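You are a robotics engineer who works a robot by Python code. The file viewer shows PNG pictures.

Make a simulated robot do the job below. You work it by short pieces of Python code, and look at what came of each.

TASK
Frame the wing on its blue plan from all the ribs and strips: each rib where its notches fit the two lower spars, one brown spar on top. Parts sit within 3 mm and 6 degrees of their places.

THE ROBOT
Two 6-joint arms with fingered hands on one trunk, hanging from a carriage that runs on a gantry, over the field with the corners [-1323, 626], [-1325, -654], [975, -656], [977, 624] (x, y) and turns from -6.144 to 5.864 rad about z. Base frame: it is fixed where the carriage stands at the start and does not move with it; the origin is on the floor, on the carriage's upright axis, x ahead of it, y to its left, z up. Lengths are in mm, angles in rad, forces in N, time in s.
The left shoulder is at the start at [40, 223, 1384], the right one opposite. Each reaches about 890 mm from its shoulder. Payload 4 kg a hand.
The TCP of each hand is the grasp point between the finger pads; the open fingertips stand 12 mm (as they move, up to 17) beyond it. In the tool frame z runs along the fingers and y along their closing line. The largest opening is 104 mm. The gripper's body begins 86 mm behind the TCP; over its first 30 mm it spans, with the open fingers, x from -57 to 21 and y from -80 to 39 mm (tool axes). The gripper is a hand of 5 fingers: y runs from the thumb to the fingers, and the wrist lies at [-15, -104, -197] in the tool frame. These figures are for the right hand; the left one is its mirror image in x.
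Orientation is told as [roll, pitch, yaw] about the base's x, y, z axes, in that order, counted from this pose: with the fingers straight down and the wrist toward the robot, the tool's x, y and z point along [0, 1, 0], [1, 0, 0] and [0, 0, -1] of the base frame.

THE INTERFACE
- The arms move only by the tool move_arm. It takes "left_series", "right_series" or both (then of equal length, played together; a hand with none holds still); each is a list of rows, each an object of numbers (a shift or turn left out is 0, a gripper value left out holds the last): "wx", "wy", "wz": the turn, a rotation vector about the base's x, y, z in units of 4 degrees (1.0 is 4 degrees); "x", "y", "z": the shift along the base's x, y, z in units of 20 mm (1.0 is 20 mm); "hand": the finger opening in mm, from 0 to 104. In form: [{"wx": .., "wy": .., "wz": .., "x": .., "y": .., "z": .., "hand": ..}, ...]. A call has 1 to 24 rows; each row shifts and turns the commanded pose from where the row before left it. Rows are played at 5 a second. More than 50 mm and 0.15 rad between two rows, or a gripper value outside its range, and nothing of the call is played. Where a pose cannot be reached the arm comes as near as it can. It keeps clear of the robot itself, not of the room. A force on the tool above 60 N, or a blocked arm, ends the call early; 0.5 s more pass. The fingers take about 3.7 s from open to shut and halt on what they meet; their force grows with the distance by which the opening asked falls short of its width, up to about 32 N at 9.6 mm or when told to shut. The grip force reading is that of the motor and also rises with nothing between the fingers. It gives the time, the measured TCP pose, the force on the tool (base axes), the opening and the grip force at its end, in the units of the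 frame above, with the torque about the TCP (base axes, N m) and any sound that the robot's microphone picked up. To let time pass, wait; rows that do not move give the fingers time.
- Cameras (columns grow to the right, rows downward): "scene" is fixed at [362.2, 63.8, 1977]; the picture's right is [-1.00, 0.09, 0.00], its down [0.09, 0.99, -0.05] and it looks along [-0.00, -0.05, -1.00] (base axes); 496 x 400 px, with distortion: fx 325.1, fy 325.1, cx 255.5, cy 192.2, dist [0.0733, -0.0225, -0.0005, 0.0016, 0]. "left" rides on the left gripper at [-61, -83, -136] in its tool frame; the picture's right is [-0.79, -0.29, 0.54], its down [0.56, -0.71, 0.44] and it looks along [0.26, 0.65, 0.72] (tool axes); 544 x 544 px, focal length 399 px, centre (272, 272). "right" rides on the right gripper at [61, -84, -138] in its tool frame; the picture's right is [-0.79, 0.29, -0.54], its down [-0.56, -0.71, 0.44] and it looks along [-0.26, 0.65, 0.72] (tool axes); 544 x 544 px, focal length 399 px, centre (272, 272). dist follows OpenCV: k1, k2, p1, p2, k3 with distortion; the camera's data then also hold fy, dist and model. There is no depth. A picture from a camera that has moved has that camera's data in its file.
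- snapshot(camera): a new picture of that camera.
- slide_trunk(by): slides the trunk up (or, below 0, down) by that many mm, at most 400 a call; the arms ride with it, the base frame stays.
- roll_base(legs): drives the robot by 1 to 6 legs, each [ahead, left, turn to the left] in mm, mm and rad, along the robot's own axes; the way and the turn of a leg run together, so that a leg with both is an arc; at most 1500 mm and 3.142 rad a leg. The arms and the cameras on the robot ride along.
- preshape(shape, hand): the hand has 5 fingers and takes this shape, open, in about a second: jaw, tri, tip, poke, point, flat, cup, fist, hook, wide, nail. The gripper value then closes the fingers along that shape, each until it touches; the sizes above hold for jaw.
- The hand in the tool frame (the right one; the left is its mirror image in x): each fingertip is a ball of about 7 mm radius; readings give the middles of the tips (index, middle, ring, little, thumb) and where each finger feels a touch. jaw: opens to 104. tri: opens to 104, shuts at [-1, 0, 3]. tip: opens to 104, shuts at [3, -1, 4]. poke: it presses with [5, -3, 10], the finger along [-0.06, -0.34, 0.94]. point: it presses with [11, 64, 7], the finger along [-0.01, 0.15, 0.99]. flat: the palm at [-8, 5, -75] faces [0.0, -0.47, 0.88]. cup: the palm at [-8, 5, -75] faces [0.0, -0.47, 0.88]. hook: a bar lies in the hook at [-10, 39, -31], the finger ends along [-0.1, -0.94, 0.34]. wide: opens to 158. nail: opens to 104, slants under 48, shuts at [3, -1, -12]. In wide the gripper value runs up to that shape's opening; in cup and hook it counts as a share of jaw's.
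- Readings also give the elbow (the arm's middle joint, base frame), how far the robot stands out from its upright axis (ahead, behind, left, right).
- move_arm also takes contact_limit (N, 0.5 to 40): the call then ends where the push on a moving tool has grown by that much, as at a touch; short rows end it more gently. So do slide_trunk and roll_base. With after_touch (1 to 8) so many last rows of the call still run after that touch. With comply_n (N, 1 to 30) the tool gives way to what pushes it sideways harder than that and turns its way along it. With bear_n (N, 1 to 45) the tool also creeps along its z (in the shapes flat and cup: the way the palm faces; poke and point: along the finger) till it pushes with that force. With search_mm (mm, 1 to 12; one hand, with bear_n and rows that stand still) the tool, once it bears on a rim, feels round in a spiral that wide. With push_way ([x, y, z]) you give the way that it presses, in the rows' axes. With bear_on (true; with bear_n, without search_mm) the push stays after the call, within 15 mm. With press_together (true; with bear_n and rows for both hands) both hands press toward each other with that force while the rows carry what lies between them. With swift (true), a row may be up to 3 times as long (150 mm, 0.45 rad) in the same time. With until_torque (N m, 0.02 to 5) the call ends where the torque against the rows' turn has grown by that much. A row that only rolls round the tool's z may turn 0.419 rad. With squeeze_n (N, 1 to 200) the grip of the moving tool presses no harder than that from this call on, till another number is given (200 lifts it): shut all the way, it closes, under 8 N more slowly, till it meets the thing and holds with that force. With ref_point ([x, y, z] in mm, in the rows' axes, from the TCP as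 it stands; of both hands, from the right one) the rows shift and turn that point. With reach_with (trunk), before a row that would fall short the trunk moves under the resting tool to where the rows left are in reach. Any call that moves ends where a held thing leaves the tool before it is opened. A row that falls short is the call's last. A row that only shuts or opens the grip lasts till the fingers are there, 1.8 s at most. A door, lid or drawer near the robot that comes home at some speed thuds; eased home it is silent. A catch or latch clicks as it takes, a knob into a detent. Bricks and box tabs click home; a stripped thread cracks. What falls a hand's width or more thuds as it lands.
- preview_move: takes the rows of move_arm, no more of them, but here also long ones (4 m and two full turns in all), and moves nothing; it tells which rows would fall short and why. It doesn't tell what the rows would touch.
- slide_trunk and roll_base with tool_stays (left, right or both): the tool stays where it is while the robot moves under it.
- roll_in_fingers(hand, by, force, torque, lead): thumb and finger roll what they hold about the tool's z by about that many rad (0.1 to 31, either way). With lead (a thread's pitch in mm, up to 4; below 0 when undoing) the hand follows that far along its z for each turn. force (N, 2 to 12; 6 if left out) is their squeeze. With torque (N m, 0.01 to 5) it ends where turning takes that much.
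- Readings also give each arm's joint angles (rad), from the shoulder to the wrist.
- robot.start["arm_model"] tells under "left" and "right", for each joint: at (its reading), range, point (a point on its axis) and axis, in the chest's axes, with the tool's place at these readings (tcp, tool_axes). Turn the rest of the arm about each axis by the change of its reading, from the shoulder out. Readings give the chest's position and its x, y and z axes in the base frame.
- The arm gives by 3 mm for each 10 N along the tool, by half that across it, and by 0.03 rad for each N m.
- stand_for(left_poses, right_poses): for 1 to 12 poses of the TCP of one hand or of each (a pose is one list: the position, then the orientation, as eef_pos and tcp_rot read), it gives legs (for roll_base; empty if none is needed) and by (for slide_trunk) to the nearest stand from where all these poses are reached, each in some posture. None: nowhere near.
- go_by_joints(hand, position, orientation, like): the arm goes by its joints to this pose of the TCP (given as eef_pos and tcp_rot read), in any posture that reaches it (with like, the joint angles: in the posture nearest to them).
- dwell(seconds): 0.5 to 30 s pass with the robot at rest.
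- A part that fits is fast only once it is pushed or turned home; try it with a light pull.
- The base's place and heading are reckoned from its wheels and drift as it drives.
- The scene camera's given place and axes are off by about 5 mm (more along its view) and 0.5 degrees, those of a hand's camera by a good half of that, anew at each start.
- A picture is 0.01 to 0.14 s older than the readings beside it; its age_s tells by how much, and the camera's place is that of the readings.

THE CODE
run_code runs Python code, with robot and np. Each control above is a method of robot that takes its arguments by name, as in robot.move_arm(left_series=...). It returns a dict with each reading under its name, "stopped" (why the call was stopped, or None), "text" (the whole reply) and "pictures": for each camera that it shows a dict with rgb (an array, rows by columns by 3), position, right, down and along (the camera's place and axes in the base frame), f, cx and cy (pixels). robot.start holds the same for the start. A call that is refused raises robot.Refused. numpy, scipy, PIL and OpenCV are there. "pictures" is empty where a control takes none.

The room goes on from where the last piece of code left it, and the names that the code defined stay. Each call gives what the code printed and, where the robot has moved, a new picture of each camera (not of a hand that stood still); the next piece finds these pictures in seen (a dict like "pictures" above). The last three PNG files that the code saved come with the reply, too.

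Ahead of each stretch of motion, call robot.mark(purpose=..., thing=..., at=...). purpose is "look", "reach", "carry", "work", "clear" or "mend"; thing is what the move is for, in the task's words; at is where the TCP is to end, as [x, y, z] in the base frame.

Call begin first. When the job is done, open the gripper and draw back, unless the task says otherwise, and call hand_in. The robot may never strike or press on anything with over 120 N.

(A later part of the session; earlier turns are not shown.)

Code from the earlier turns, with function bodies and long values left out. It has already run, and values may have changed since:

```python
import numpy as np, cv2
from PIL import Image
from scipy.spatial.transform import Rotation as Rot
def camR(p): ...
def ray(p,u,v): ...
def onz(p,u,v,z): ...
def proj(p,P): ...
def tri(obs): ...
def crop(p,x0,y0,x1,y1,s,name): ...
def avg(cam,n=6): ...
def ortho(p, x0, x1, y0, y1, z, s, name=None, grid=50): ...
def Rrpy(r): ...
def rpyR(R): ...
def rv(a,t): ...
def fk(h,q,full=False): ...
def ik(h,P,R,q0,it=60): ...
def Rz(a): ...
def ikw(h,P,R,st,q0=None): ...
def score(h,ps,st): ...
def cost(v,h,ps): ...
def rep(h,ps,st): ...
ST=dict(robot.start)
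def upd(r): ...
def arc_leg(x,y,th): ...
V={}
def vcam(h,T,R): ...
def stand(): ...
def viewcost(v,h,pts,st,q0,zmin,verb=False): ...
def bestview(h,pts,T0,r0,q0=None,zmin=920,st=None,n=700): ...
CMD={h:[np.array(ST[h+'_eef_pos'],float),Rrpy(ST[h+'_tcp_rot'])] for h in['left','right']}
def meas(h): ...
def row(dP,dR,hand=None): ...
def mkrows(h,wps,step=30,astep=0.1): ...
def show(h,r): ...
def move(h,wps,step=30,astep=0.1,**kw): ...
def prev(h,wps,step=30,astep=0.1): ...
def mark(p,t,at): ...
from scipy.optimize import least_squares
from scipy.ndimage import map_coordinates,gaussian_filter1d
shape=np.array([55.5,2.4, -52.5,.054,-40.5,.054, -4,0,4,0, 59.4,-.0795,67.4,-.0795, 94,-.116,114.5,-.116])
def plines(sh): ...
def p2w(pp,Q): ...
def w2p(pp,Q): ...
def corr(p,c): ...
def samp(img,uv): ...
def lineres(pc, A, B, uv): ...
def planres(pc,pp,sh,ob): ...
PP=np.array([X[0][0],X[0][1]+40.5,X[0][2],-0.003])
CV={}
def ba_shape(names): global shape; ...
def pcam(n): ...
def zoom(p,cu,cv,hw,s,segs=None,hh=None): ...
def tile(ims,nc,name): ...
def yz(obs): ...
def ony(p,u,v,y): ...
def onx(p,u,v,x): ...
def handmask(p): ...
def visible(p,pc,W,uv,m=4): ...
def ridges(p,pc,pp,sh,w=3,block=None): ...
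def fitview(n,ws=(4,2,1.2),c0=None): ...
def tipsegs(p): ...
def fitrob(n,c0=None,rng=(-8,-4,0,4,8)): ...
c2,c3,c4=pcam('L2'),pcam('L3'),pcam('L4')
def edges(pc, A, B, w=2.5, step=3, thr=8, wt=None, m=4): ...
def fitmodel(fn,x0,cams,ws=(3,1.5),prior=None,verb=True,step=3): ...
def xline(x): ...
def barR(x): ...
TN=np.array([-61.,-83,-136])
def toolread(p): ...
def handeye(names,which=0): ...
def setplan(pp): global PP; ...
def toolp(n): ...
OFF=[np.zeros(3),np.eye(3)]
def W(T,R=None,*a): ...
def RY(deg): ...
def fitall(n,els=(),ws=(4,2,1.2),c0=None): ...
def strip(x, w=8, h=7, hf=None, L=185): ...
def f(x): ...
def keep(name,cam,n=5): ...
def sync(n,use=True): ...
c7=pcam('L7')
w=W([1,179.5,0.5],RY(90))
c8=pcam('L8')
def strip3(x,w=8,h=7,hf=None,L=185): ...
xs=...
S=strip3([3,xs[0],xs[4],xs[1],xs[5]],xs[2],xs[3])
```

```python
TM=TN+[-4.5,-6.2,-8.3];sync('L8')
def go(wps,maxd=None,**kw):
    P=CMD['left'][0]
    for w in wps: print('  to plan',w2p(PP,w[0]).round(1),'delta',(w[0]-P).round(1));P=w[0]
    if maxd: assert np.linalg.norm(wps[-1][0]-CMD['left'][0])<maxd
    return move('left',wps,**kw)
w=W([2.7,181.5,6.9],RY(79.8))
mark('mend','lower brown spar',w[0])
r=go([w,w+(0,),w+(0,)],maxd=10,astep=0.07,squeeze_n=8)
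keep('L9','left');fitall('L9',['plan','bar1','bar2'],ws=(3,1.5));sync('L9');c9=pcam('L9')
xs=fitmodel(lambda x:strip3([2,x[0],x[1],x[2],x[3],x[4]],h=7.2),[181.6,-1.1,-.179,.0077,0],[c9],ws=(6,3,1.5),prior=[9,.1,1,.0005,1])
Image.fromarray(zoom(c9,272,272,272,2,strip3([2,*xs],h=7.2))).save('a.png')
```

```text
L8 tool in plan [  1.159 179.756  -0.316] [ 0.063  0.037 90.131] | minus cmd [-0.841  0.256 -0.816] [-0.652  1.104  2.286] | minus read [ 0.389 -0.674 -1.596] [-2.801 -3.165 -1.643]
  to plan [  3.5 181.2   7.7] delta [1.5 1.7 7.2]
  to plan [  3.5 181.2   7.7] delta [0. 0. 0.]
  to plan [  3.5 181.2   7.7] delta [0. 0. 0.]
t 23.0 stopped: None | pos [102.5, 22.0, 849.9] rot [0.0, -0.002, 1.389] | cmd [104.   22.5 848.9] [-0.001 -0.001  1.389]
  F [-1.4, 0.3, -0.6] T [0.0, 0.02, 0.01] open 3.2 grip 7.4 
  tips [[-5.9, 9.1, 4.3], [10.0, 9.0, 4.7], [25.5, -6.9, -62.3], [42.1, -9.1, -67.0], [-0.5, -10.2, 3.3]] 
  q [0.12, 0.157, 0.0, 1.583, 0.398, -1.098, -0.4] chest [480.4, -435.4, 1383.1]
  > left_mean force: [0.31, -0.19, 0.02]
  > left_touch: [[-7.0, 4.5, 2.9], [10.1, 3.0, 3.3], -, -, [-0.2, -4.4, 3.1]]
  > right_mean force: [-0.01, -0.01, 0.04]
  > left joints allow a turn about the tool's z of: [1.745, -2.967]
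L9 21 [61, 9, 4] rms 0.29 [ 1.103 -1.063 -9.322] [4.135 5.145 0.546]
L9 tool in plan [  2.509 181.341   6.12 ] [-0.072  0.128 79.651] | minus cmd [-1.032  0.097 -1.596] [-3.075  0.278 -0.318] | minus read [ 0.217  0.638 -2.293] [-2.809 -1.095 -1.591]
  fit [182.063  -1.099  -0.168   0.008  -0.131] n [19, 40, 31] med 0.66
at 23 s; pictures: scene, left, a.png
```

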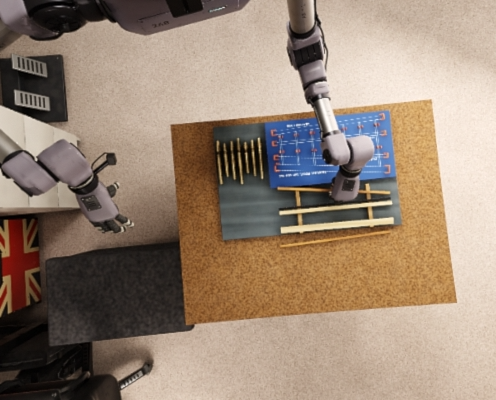

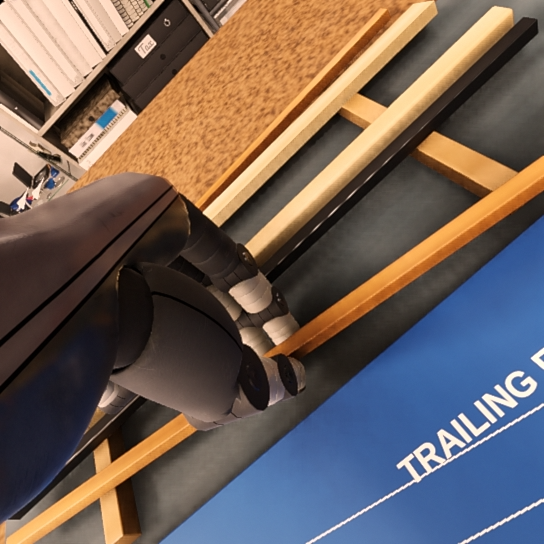

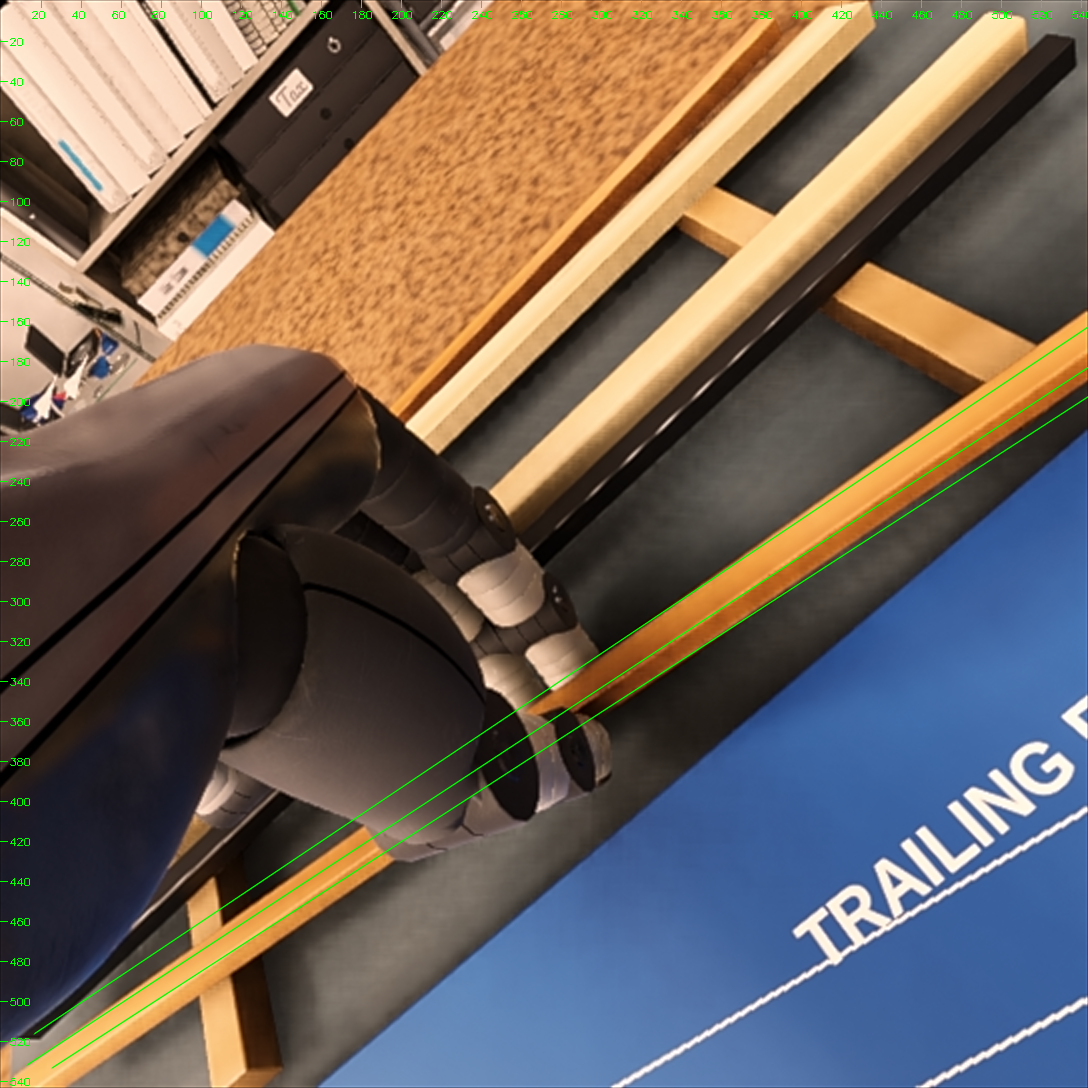

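```python
xs=fitmodel(lambda x:strip3([2,x[0],x[1],x[2],x[3],x[4]],h=7.2),[180.5,-1.1,-.13,.0,0],[c9],ws=(5,3,1.5),prior=[9,.1,1,.0005,1])
# scene camera against the plan: board edges from the hand views
def yline(x): return [([x[0]-x[1],-70,0],[x[0]+x[1],145,0])]
print(onz(c3,540,300,0),onz(c2,125,168,0),onz(c2,450,300,0))
xr=fitmodel(yline,[214.5,0],[c3]);xl=fitmodel(yline,[-214.5,0],[c2,c4]);yn=fitmodel(lambda x:xline([x[0],x[1],0]),[-79,0],[c2,c3])
BRD=[([-212,152.8,0],[212,152.8,0]),([-212,yn[0],0],[212,yn[0],0]),([xr[0],-75,0],[xr[0],150,0]),([xl[0],-75,0],[xl[0],150,0])]
CV['S2']=np.r_[camR(V['S2']).T@[15,-2,3],0,0,0]
Image.fromarray(np.vstack([ortho(pcam('S2'),-250,420,-100,370,0,2)])).save('o.png')
Image.fromarray(zoom(c9,272,272,272,2,strip3([2,*xs],h=7.2))).save('a.png')
```

```text
fit [180.964  -1.093  -0.129   0.     -0.049] n [73, 71, 71] med 0.08
[211.6    74.525   0.   ] [-213.416  143.165    0.   ] [-91.757 -82.111   0.   ]
  fit [214.699   0.561] n [13] med 0.12
  fit [-215.76     2.012] n [14] med 0.15
  fit [-77.285  -0.946] n [46, 15] med 0.41
at 23 s; pictures: o.png, a.png
```

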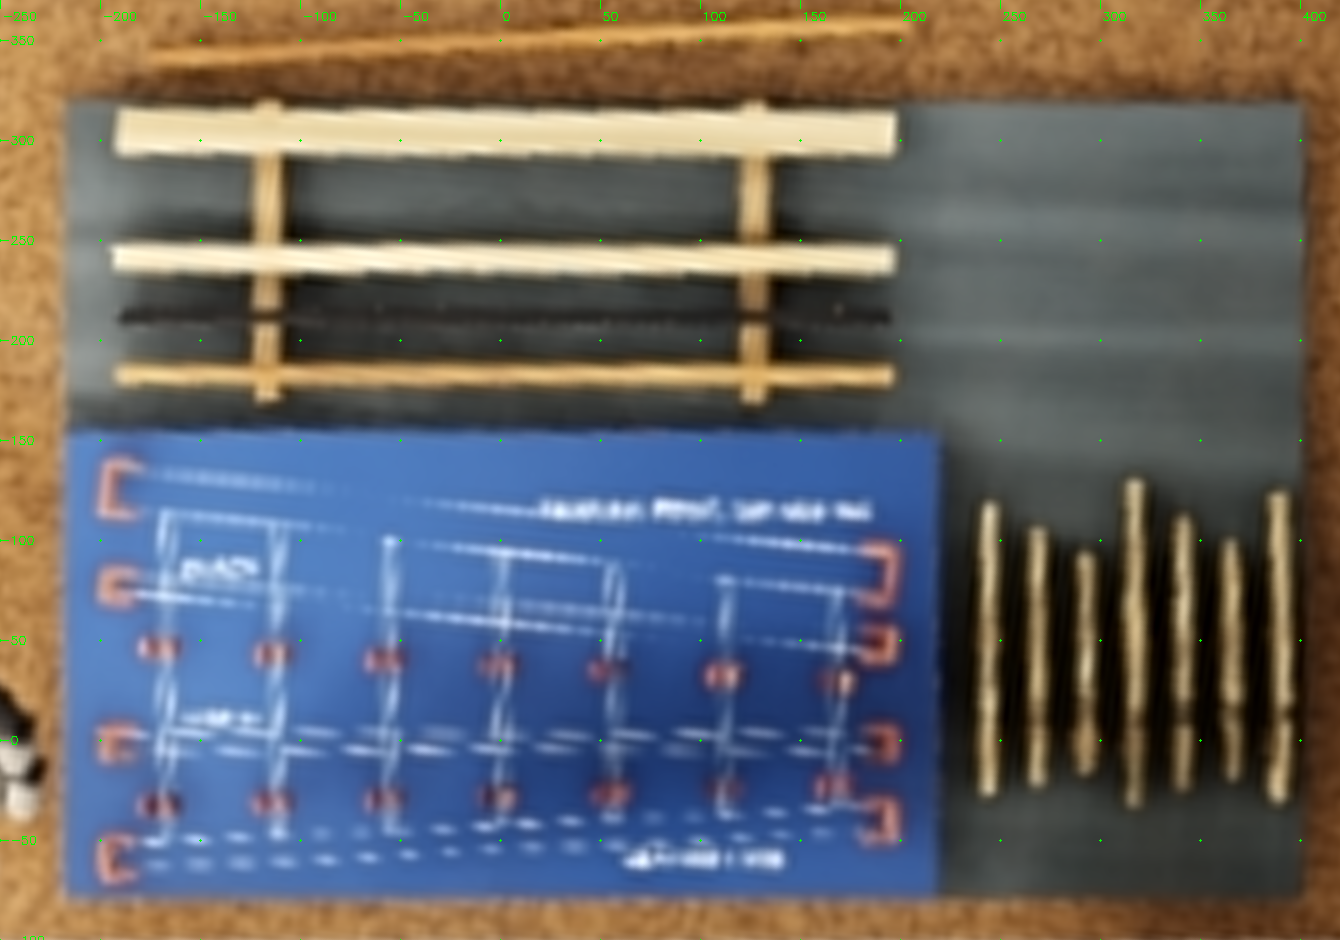

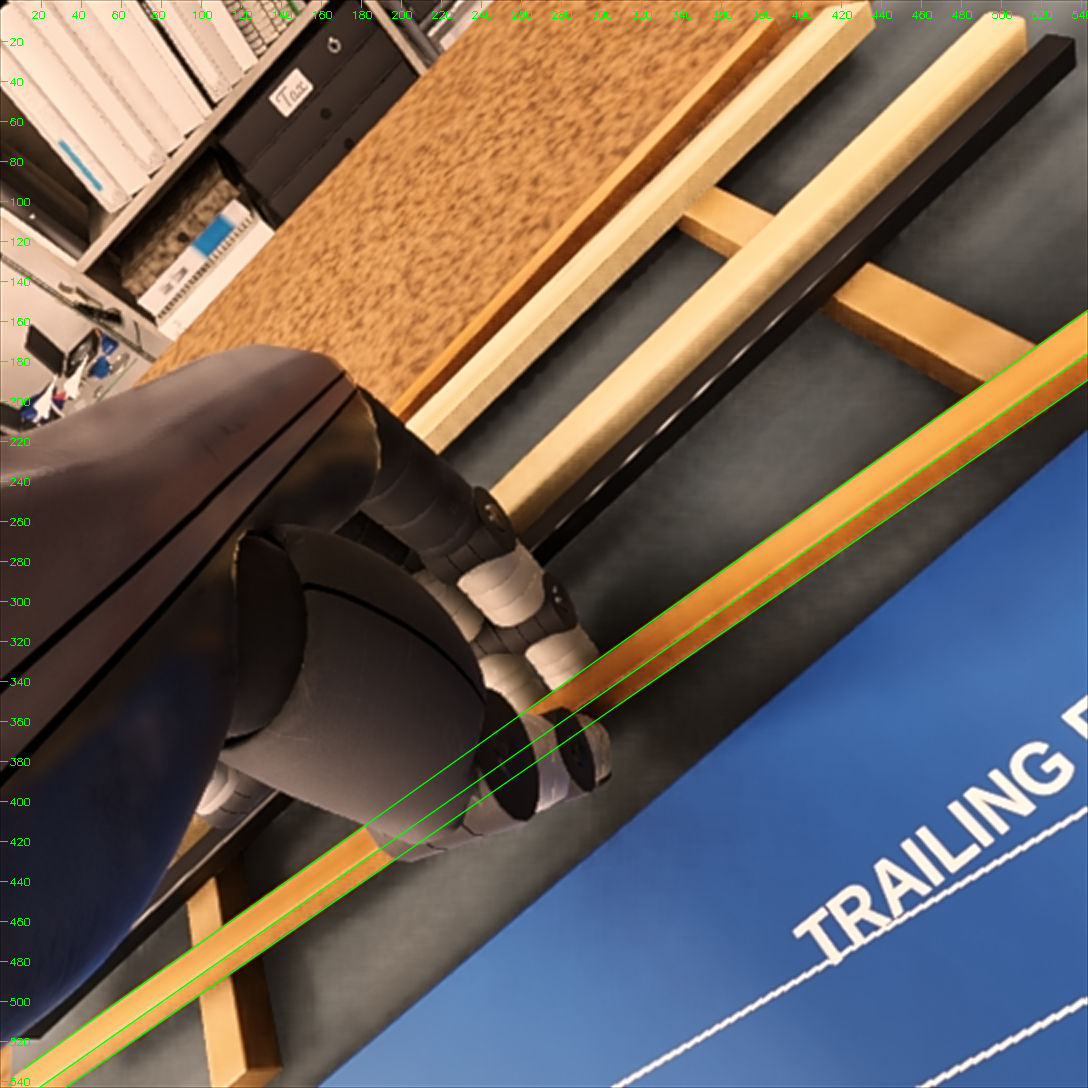

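```python
def blobs(pc,A,B,hw,wt=(1,0,0),step=3,thr=0.01,sat=False):
    A=np.array(A,float);B=np.array(B,float);n=max(3,int(np.linalg.norm(B-A)/step));Q=A+(B-A)*np.linspace(0,1,n)[:,None]
    uv=proj(pc,Q);d=proj(pc,Q+(B-A)/500)-uv;d/=np.linalg.norm(d,axis=1)[:,None];nn=d[:,::-1]*[1,-1]
    ts=np.linspace(-hw,hw,31);G=uv[:,None,:]+ts[None,:,None]*nn[:,None,:]
    img=((pc['rgb']/255.)**2.2)@np.array(wt,float);y=map_coordinates(img,[G[...,1],G[...,0]],order=1)
    y=np.clip(y-(y[:,:1]+(y[:,-1:]-y[:,:1])*np.clip((ts/hw*2+1)/2,0,1)),0,None);s=y.sum(1);ok=s/31>thr
    return (uv+nn*((y*ts).sum(1)/np.maximum(s,1e-9))[:,None])[ok],Q[ok],nn[ok]
def blobres(pc,b,Q=None): return ((proj(pc,b[1] if Q is None else Q)-b[0])*b[2]).sum(1)
ll=shape[2:].reshape(8,2);SL=[]
for k in range(7):
    u=(k-3)*55;SL+=[([u,12,0],[u,25,0],2.2),([u,ll[5,0]+u*ll[5,1]+7,0],[u,ll[6,0]+u*ll[6,1]-7,0],2.2)]
for k in range(1,6):
    u0,u1=(k-3)*55+12,(k-2)*55-12
    for i,hw in((2,2.8),(4,2.8)):
        v=(ll[i]+ll[i+1])/2;SL.append(([u0,v[0]+v[1]*u0,0],[u1,v[0]+v[1]*u1,0],hw))
for a_,b_ in[(-180,-130),(-100,105),(140,185)]:SL+=[([a_,181.1,5],[b_,181.1,5],2.8),([a_,238.3,9],[b_,238.3,9],3.3)]
c=CV['S2'].copy();c0=c.copy()
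for it in range(4):
    CV['S2']=c;bs=[blobs(pcam('S2'),*s) for s in SL];bs=[b_ for b_ in bs if len(b_[0])]
    def f(c):
        CV['S2']=c;q=pcam('S2');return np.concatenate([blobres(q,b_) for b_ in bs]+[(c-c0)/[10,10,10,.01,.01,.01]*0.3])
    r_=least_squares(f,c,loss='soft_l1',f_scale=0.2,x_scale=[5,5,5,.005,.005,.005]);c=r_.x
CV['S2']=CS=c;print(c,np.sqrt(np.mean(r_.fun**2)))
def scam(n): CV[n]=CS.copy();return pcam(n)
def ends(pc,cen,yaw,z,wt=(1,0,-.6),hw=2,pitch=0):
    # lengthwise half-height points of a strip's two ends
    img=((pc['rgb']/255.)**2.2)@np.array(wt,float);e=np.array([np.cos(yaw),np.sin(yaw),pitch]);nrm=np.array([-e[1],e[0],0]);out=[]
    for sg in(-1,1):
        s=np.arange(178,202.1,0.5);y=0
        for o in np.linspace(-hw,hw,5):
            uv=proj(pc,np.array([cen[0],cen[1],z])+sg*s[:,None]*e+o*nrm);y=y+map_coordinates(img,[uv[:,1],uv[:,0]],order=1)
        y=(y-y[-6:].mean())/(y[:10].mean()-y[-6:].mean());k=np.where(y>0.5)[0].max();out.append(sg*(s[k]+0.5*(y[k]-.5)/(y[k]-y[min(k+1,len(y)-1)]+1e-9)))
    return np.array(out),np.mean(out)
for n in['S1','S2']:print(n,ends(scam(n),[3,181.1],0,5),ends(scam(n),[3,238.3],0,9,(1,0,0)),ends(scam(n),[3,300],0,4,(1,0,0),6))
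keep('S5','scene',8);s5=scam('S5')
def scenefit(pc,x,h=7,wt=(1,0,-.6),hw=2.8,spans=((-180,-90),(30,180))):
    x=np.array(x,float)
    for it in range(3):
        e=np.array([np.cos(x[3]),np.sin(x[3]),x[4]]);c=x[:3]+[0,0,h];pts=[]
        for a_,b_ in spans:
            b=blobs(pc,c+a_*e,c+b_*e,hw,wt);pts+=[onz(pc,u[0],u[1],q[2]) for u,q in zip(b[0],b[1])]
        pts=np.array(pts);r=least_squares(lambda p:pts[:,1]-p[0]-np.tan(p[1])*(pts[:,0]-x[0]),x[[1,3]],loss='cauchy',f_scale=0.5);x[[1,3]]=r.x
    print('  scene: y %.2f yaw %.4f n %d med %.2f'%(x[1],x[3],len(pts),np.median(np.abs(r.fun))));return x
scenefit(scam('S2'),[3,181,-1.8,0,0])
x=scenefit(s5,[2,181,-1.1,-.129,0]);print(ends(s5,x,x[3],6))
print(ends(scam('S4'),[2,181.8],-.178,6))
```

```text
[ 8.469 -1.734  8.229  0.001 -0.017 -0.001] 0.3510362494500535
S1 (array([-189.673,  189.454]), np.float64(-0.10941013772117003)) (array([-189.981,  189.385]), np.float64(-0.29771816920001015)) (array([-190.193,  190.338]), np.float64(0.07286326182332914))
S2 (array([-189.909,  189.265]), np.float64(-0.3218155488024479)) (array([-189.943,  189.497]), np.float64(-0.22284257979931965)) (array([-190.276,  190.358]), np.float64(0.040677777850660846))
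  scene: y 181.21 yaw -0.0002 n 80 med 0.17
  scene: y 180.77 yaw -0.1320 n 80 med 0.16
(array([-188.838,  189.995]), np.float64(0.5784295081168693))
(array([-188.395,  190.308]), np.float64(0.956269080688287))
at 23 s; pictures: none, as the robot has not moved
```

```python
def Rpart(x): return Rz(x[3])@rv([0,1,0],-x[4])
HELD={}
def sethold(n,x):
    T,R=toolp(n);HELD['t']=R.T@(np.array(x[:3])-T);HELD['R']=R.T@Rpart(x);print('  held at',HELD['t'],'axis',HELD['R'][:,0])
def heldpose(n):
    T,R=toolp(n);e=(R@HELD['R'])[:,0];return np.r_[T+R@HELD['t'],np.arctan2(e[1],e[0]),np.arcsin(e[2])]
def WP(x,*a):
    R=Rpart(x)@HELD['R'].T;return W(np.array(x[:3])-R@HELD['t'],R,*a)
def fitheld(n,sn,x0,w=8,h=7.2,hf=None,wt=(1,0,-.6),hw=2.8,spans=((-180,-90),(30,180)),ws=(4,2,1.5),roll=0.,pz=0.5,pp_=0.01):
    pc=pcam(n);x=np.r_[x0[1:5],roll];xp=x.copy();sc=scam(sn) if sn else None
    for wv in ws:
        S=strip3([x0[0],*x],w,h,hf);obs=[edges(pc,*s,wv) for s in S]
        def axis(x,s): return np.array([x0[0],x[0],x[1]+(h+(hf or h))/2-.3])+np.outer(s,Rpart([0,0,0,x[2],x[3]])[:,0])
        bs=[]
        if sc:
            for a_,b_ in spans:
                b=blobs(sc,*axis(x,[a_,b_]),hw,wt);bs.append((b,(b[1]-axis(x,[0]))@Rpart([0,0,0,x[2],x[3]])[:,0]))
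        def f(x):
            S=strip3([x0[0],*x],w,h,hf)
            return np.concatenate([lineres(pc,*S[i],o) for i,o in enumerate(obs) if len(o)]+[blobres(sc,b,axis(x,s))*1.5 for b,s in bs if len(s)]+[(x-xp)/[3,pz,.05,pp_,.2]])
        r=least_squares(f,x,loss='cauchy',f_scale=0.4,x_scale=[1,1,.005,.005,.05]);x=r.x
    print('  expected',np.array(x0)[:5]*[1,1,1,1e3,1e3],'\n  fitted  ',np.r_[x0[0],x]*[1,1,1,1e3,1e3,1],[len(o) for o in obs],[len(s) for b,s in bs],np.median(np.abs(r.fun)).round(2))
    return np.r_[x0[0],x]
x=fitheld('L9','S5',[2.7,180.9,-1.1,-.13,.002]);sethold('L9',x)
OFF[0]=np.array([-.9,0.1,-1.2])
mark('carry','lower brown spar',WP([0,0,3,0,0])[0])
r=go([WP([2.7,178,14,-.125,0],None,8),WP([2,150,30,-.1,0]),WP([0,25,30,0,0]),WP([0,3,22,0,0],None,12),WP([0,0,9,0,0],None,7)],step=22)
keep('L10','left');keep('S6','scene',8);BLOCK={2,3};fitall('L10');sync('L10')
x=fitheld('L10','S6',heldpose('L10'));print(ends(scam('S6'),x,x[3],x[2]+7))
Image.fromarray(zoom(pcam('L10'),272,272,272,2.2,list(plines(shape))+strip3(x,h=7.2,L=190))).save('a.png')
```

```text
expected [   2.7  180.9   -1.1 -130.     2. ] 
  fitted   [   2.7    180.671   -0.753 -131.561    3.373   -0.048] [74, 71, 71] [30, 50] 0.07
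  held at [-0.3   -0.61   6.875] axis [-0.999  0.049 -0.002]
  to plan [  3.4 178.6  22.1] delta [-0.1 -2.7 14.4]
  to plan [  2.7 150.6  38.1] delta [ -0.8 -28.   16. ]
  to plan [ 0.6 25.5 38.1] delta [  -2.3 -125.     0. ]
  to plan [ 0.6  3.5 30.1] delta [ -0. -22.  -8.]
  to plan [ 0.6  0.5 17.1] delta [ -0.  -3. -13.]
t 24.6 stopped: stopped in row 6 (left hand): the held thing left the tool; the commanded pose is now the measured one | pos [101.5, -35.9, 878.4] rot [0.004, -0.007, 1.436] | cmd [101.5 -35.9 878.4] [ 0.004 -0.007  1.436]
  F [0.9, 0.6, 0.0] T [-0.02, 0.04, 0.02] open 0.0 grip 3.0 
  tips [[-6.0, 4.9, 4.1], [10.0, 5.0, 3.9], [26.3, -6.9, -55.8], [42.0, -10.5, -62.6], [0.4, -6.0, 3.3]] 
  q [-0.066, 0.229, 0.0, 1.859, 0.391, -1.15, -0.264] chest [480.4, -435.3, 1383.1]
  > left joints allow a turn about the tool's z of: [1.745, -2.618]
  > stopped in row 6 (left hand): the held thing left the tool; the commanded pose is now the measured one
L10 303 [] rms 0.11 [ 0.664 -0.87  -9.161] [ 3.069  5.151 -0.524]
L10 tool in plan [  0.506 123.409  35.275] [ 0.267 -0.25  82.407] | minus cmd [-0.644  0.6   -1.973] [-2.532  1.006  0.761] | minus read [-0.631  0.629 -1.98 ] [-2.151 -0.535 -0.368]
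  expected [  0.695 122.799  28.396 -83.452  -2.207] 
  fitted   [  0.695 122.505  28.401 -85.765  -0.353  -0.07 ] [11, 9, 16] [22, 32] 0.43
(array([-50379472.223,       198.536]), np.float64(-25189636.84343109))
at 25 s; pictures: scene, left, a.png
```

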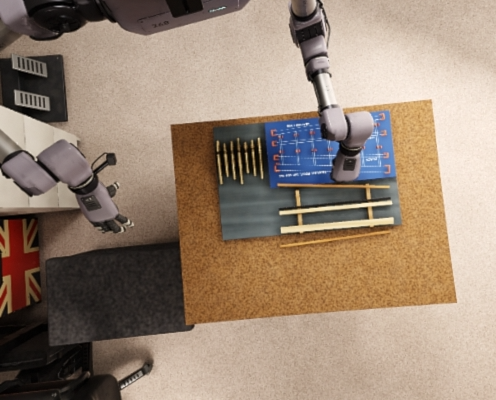

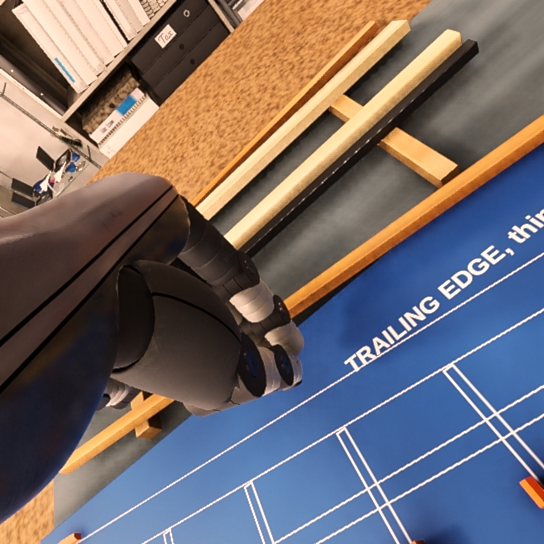

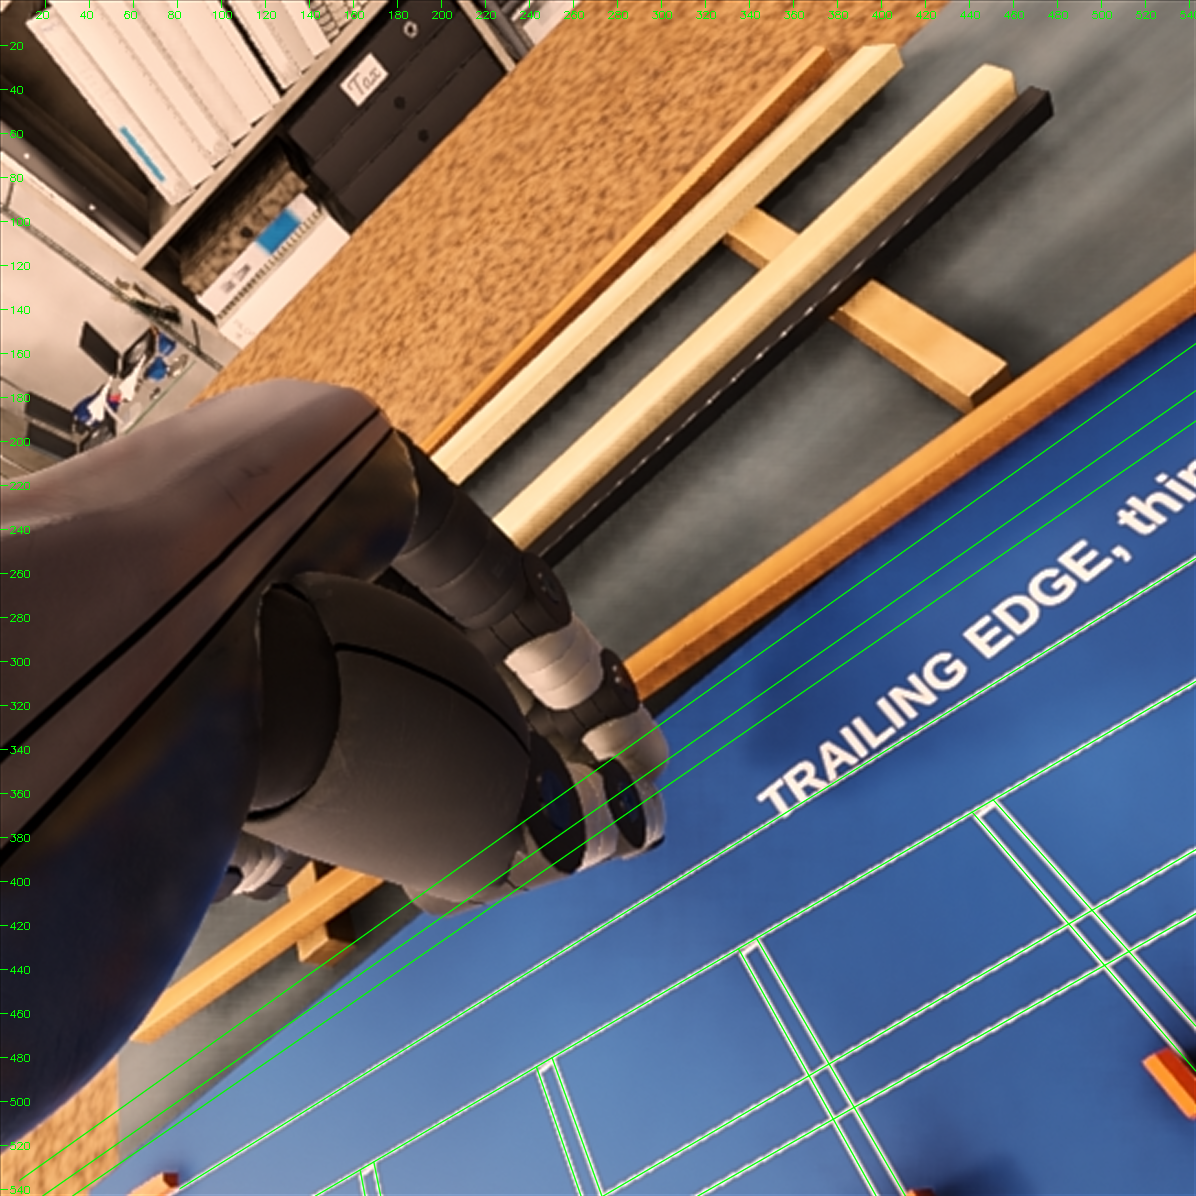

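```python
BLOCK=set()
def tipcirc(n,rad=(7.2,7.2,8.2)):
    pc=pcam(n);T,R=toolp(n)
    return [(T+R@t+q*(np.cos(a_)*pc['right']+np.sin(a_)*pc['down']),T+R@t+q*(np.cos(a_+.3)*pc['right']+np.sin(a_+.3)*pc['down'])) for t,q in zip(V[n]['tips'][[0,1,4]],rad) for a_ in np.arange(0,6.28,.6)]
tile([zoom(pcam(n),272,345,55,6,tipcirc(n)) for n in['L9','L10','L8','L5']],2,'b.png')
c10=pcam('L10');print(onz(c10,543,116,7),onz(c10,290,297,6),onz(c10,70,463,5),onz(c10,60,473,-2))
x=scenefit(scam('S6'),[2,165,-1.1,-.075,0.0077]);x=fitheld('L10','S6',x,pz=1);print(ends(scam('S6'),x,x[3],6))
xbl=fitmodel(lambda x:strip3([3,x[0],-1.8,x[1],0])[1:],[228,0],[c10],ws=(4,2,1.5))
xle=fitmodel(lambda x:strip3([3,x[0],-1.8,x[1],0],11.3,11.3)[:1],[240,0],[c10],ws=(4,2,1.5))
Image.fromarray(zoom(c10,272,272,272,2.2,strip3(x,L=190)+strip3([3,xbl[0],-1.8,xbl[1],0])+strip3([3,xle[0],-1.8,xle[1],0],11.3,11.3))).save('a.png')
```

```text
[165.827 150.173   7.   ] [ 14.846 166.924   6.   ] [-175.182  181.778    5.   ] [-195.18   187.096   -2.   ]
  scene: y 164.71 yaw -0.1122 n 80 med 0.18
  expected [   2.     164.713   -1.1   -112.222    7.7  ] 
  fitted   [   2.     164.688   -0.878 -112.307   10.436   -0.059] [53, 67, 61] [30, 50] 0.07
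(array([-189.097,  188.716]), np.float64(-0.19037895476422761))
  fit [225.313   0.01 ] n [53, 56] med 0.15
  fit [239.731   0.006] n [57] med 0.04
at 25 s; pictures: b.png, a.png
```

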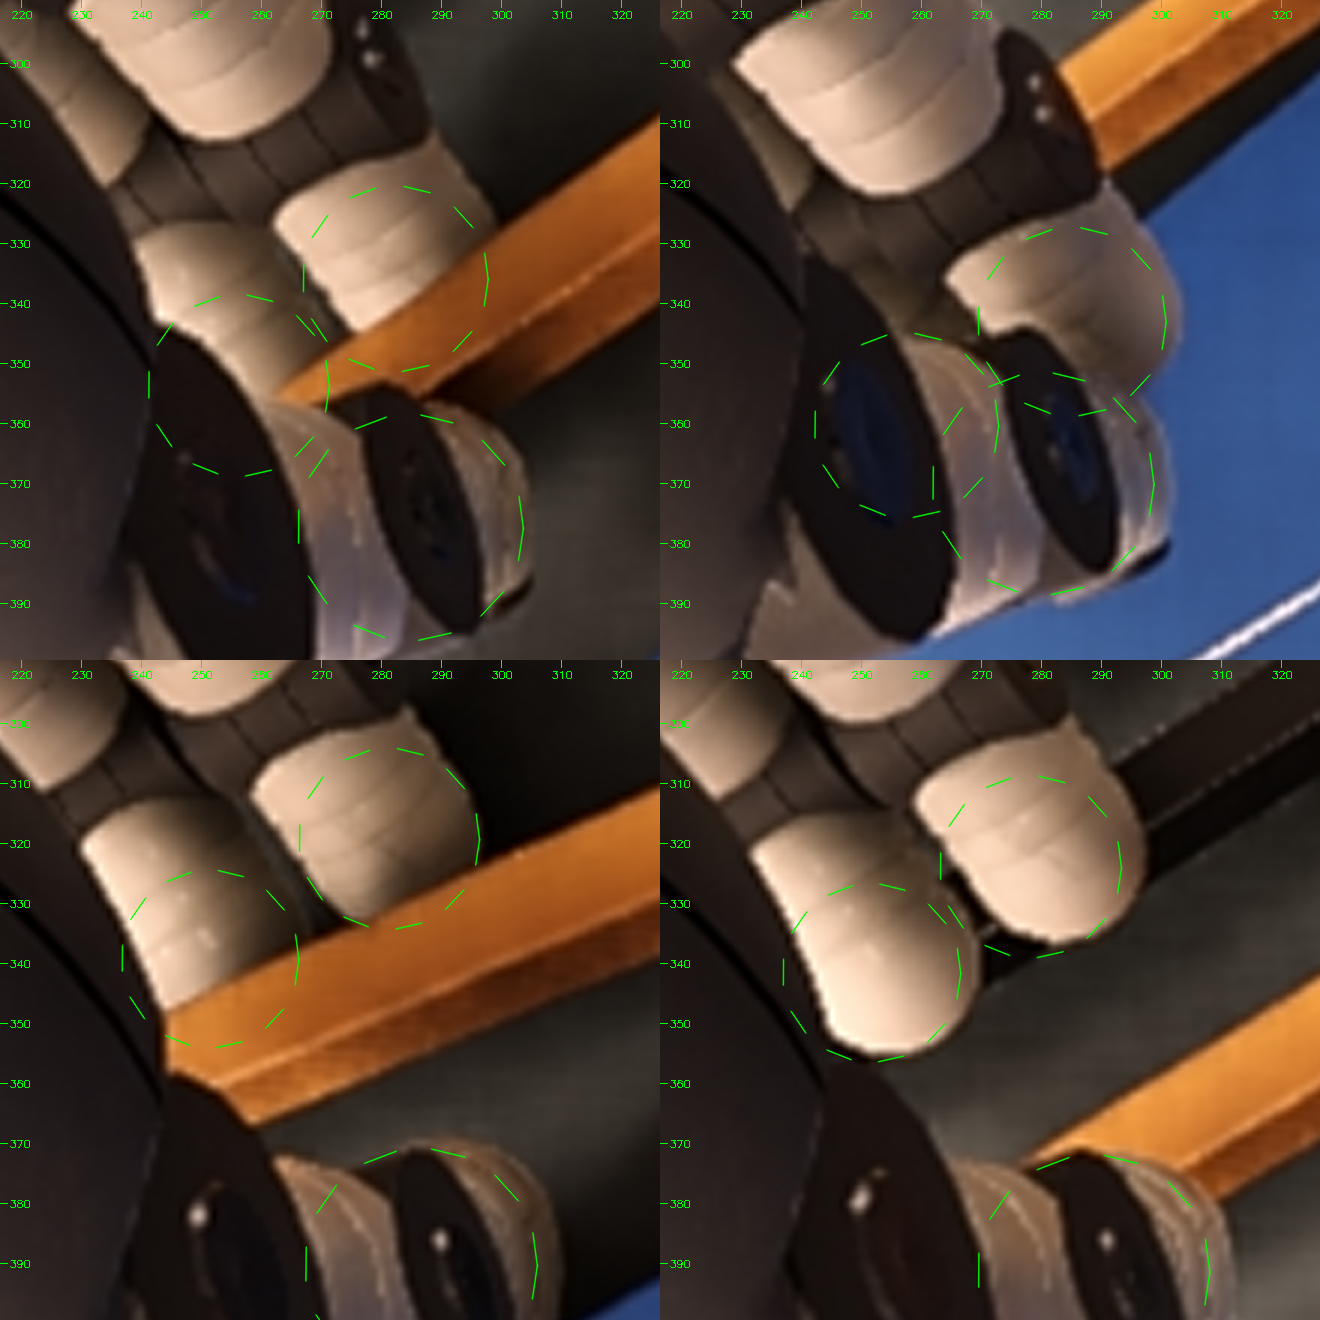

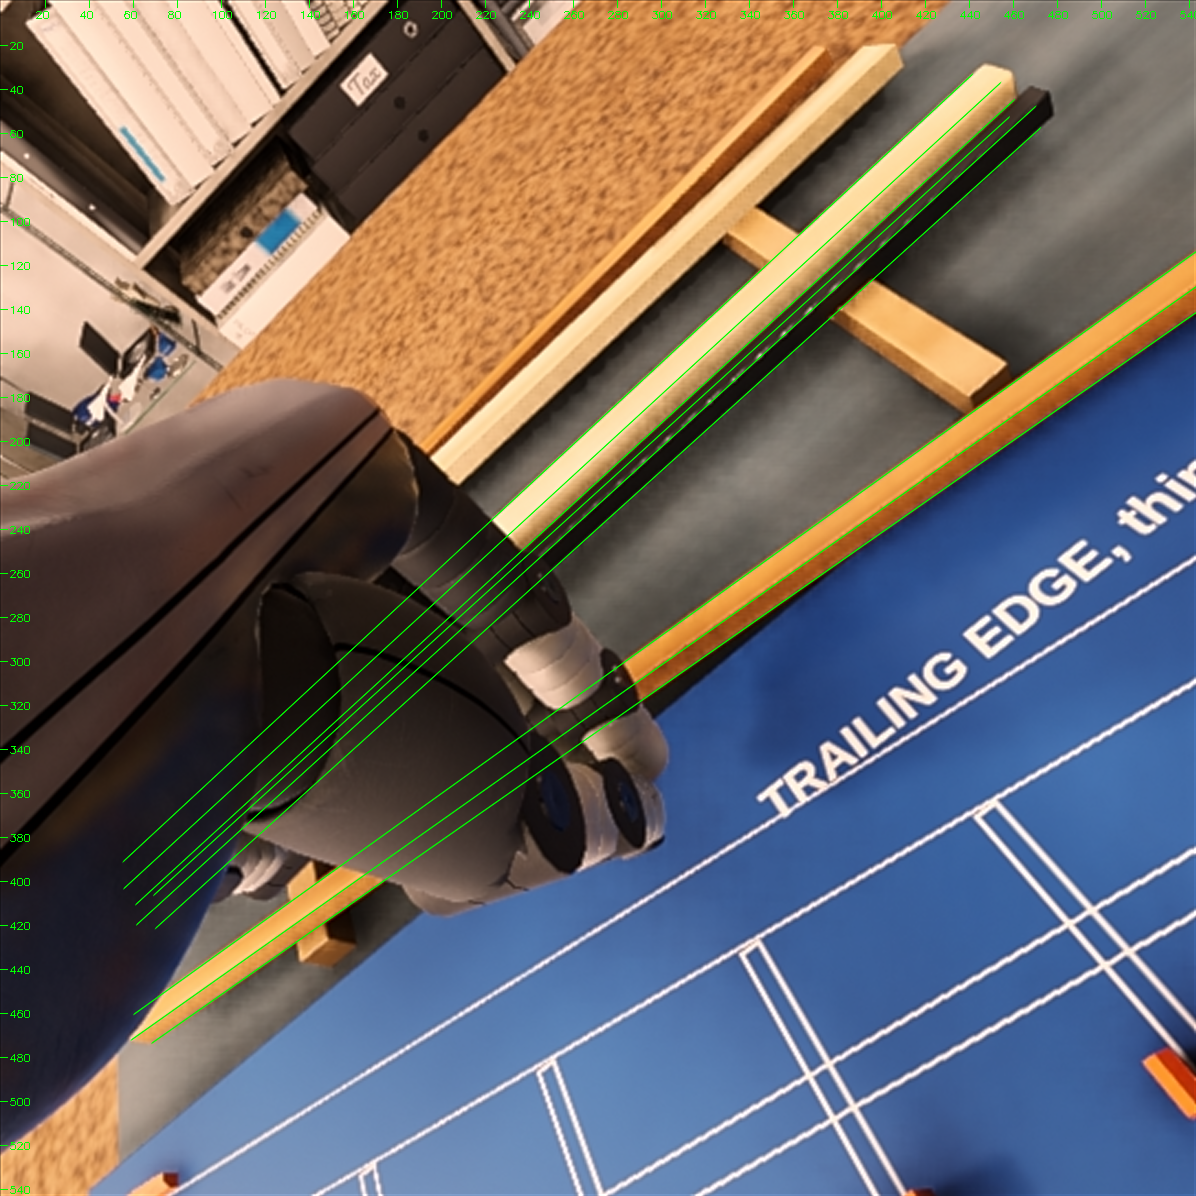

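```python
XB=x.copy()
def along(x,s,dy=0,dz=0): return np.array(x[:3])+Rpart(x)@[s,dy,dz]
OFF[0]=np.array([-.9,0.3,-1.4]);OFF[1]=Rot.from_rotvec([-.002,0,0]).as_matrix()
g=along(XB,-16);g[2]=28
w=W(g,RY(90+np.degrees(XB[3])),18)
mark('mend','lower brown spar',w[0])
r=upd(robot.preshape(shape='nail',hand='left'));show('left',r)
r=go([w,w],step=15,maxd=60)
keep('L11','left');fitall('L11',['bar1']);sync('L11')
tile([zoom(pcam('L11'),272,345,90,6,tipcirc('L11'))],1,'b.png')
```

```text
t 25.5 stopped: None | pos [101.4, -36.1, 878.5] rot [0.004, -0.007, 1.436] | cmd [101.5 -35.9 878.4] [ 0.004 -0.007  1.436]
  F [-0.3, -0.7, -0.1] T [-0.01, -0.02, -0.01] open 96.5 grip 0.0 
  tips [[-10.8, 56.2, 3.2], [10.3, -5.3, -44.0], [26.3, -6.9, -55.8], [42.0, -10.5, -62.6], [0.6, -55.5, 3.5]] 
  q [-0.065, 0.229, 0.0, 1.859, 0.391, -1.152, -0.264] chest [480.4, -435.4, 1383.1]
  to plan [-13.  166.2  29.4] delta [-14.1  43.4  -7.8]
  to plan [-13.  166.2  29.4] delta [0. 0. 0.]
t 27.4 stopped: None | pos [86.2, 6.4, 870.8] rot [0.004, -0.007, 1.453] | cmd [ 87.4   7.5 870.6] [ 0.    -0.002  1.457]
  F [0.1, 0.1, -0.5] T [0.0, 0.0, -0.02] open 32.5 grip 0.2 
  tips [[-7.4, 20.7, -12.1], [10.1, -3.9, -47.2], [26.3, -6.9, -55.8], [42.0, -10.5, -62.6], [-1.1, -20.9, -12.9]] 
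  q [0.072, 0.208, 0.0, 1.688, 0.387, -1.129, -0.293] chest [480.4, -435.4, 1383.1]
  > left joints allow a turn about the tool's z of: [2.618, -3.142]
L11 73 [9] rms 0.13 [-0.542 -1.22  -9.44 ] [ 4.426  5.796 -1.494]
L11 tool in plan [-14.079 166.157  27.655] [ 0.044 -0.053 83.397] | minus cmd [-1.08  -0.024 -1.745] [-0.991  0.664 -2.932] | minus read [-0.43   1.163 -1.492] [-3.677 -3.097 -0.398]
at 28 s; pictures: scene, left, b.png
```

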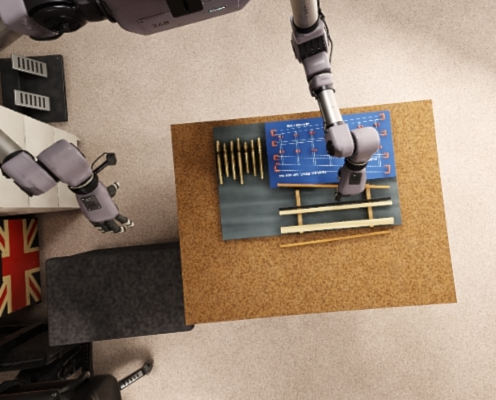

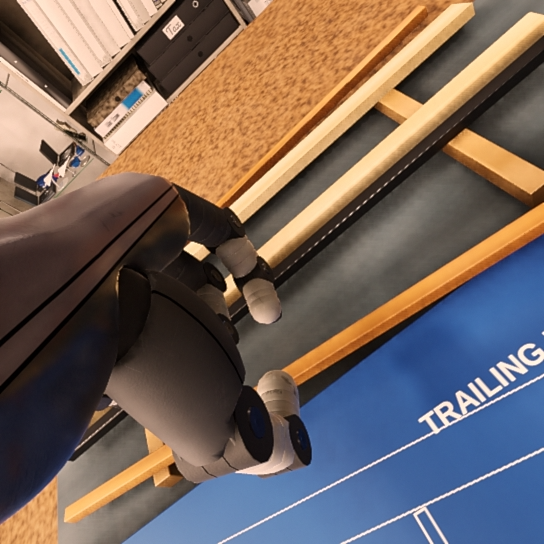

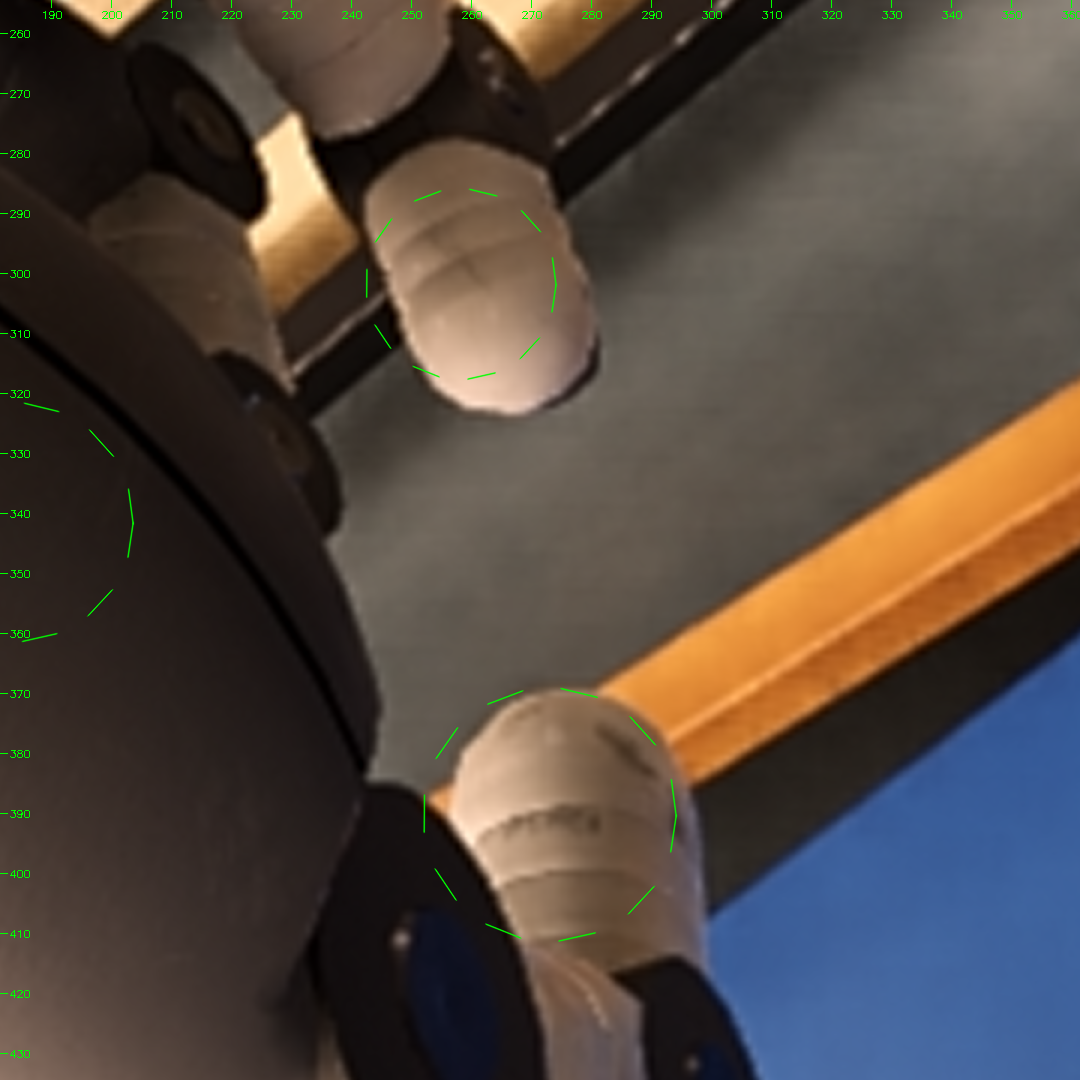

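```python
def rest(t=0.5):
    r=upd(robot.dwell(seconds=t));show('left',r);return r
rest()
keep('L11','left');fitall('L11',['bar1']);sync('L11')
tile([zoom(pcam('L11'),272,345,90,5,tipcirc('L11'))],1,'b.png')
```

```text
t 28.3 stopped: None | pos [86.5, 6.1, 870.5] rot [0.004, -0.007, 1.453] | cmd [ 87.4   7.5 870.6] [ 0.    -0.002  1.457]
  F [0.1, -0.6, 0.3] T [0.02, -0.02, 0.05] open 18.9 grip 0.1 
  tips [[-7.5, 15.2, -12.1], [10.1, -3.9, -47.2], [26.3, -6.9, -55.8], [42.0, -10.5, -62.6], [-0.6, -17.5, -13.3]] 
  q [0.072, 0.208, 0.0, 1.688, 0.387, -1.129, -0.293] chest [480.4, -435.4, 1383.1]
  > left_mean force: [-0.53, 0.05, 0.09]
  > right_mean force: [-0.04, -0.19, -0.16]
L11 74 [9] rms 0.12 [-0.591 -1.235 -9.413] [ 4.42   5.762 -1.457]
L11 tool in plan [-14.001 166.084  27.553] [ 0.039 -0.046 83.398] | minus cmd [-1.003 -0.096 -1.847] [-1.118  0.581 -2.92 ] | minus read [-0.561  1.3   -1.385] [-3.735 -3.114 -0.396]
at 28 s; pictures: scene, left, b.png
```

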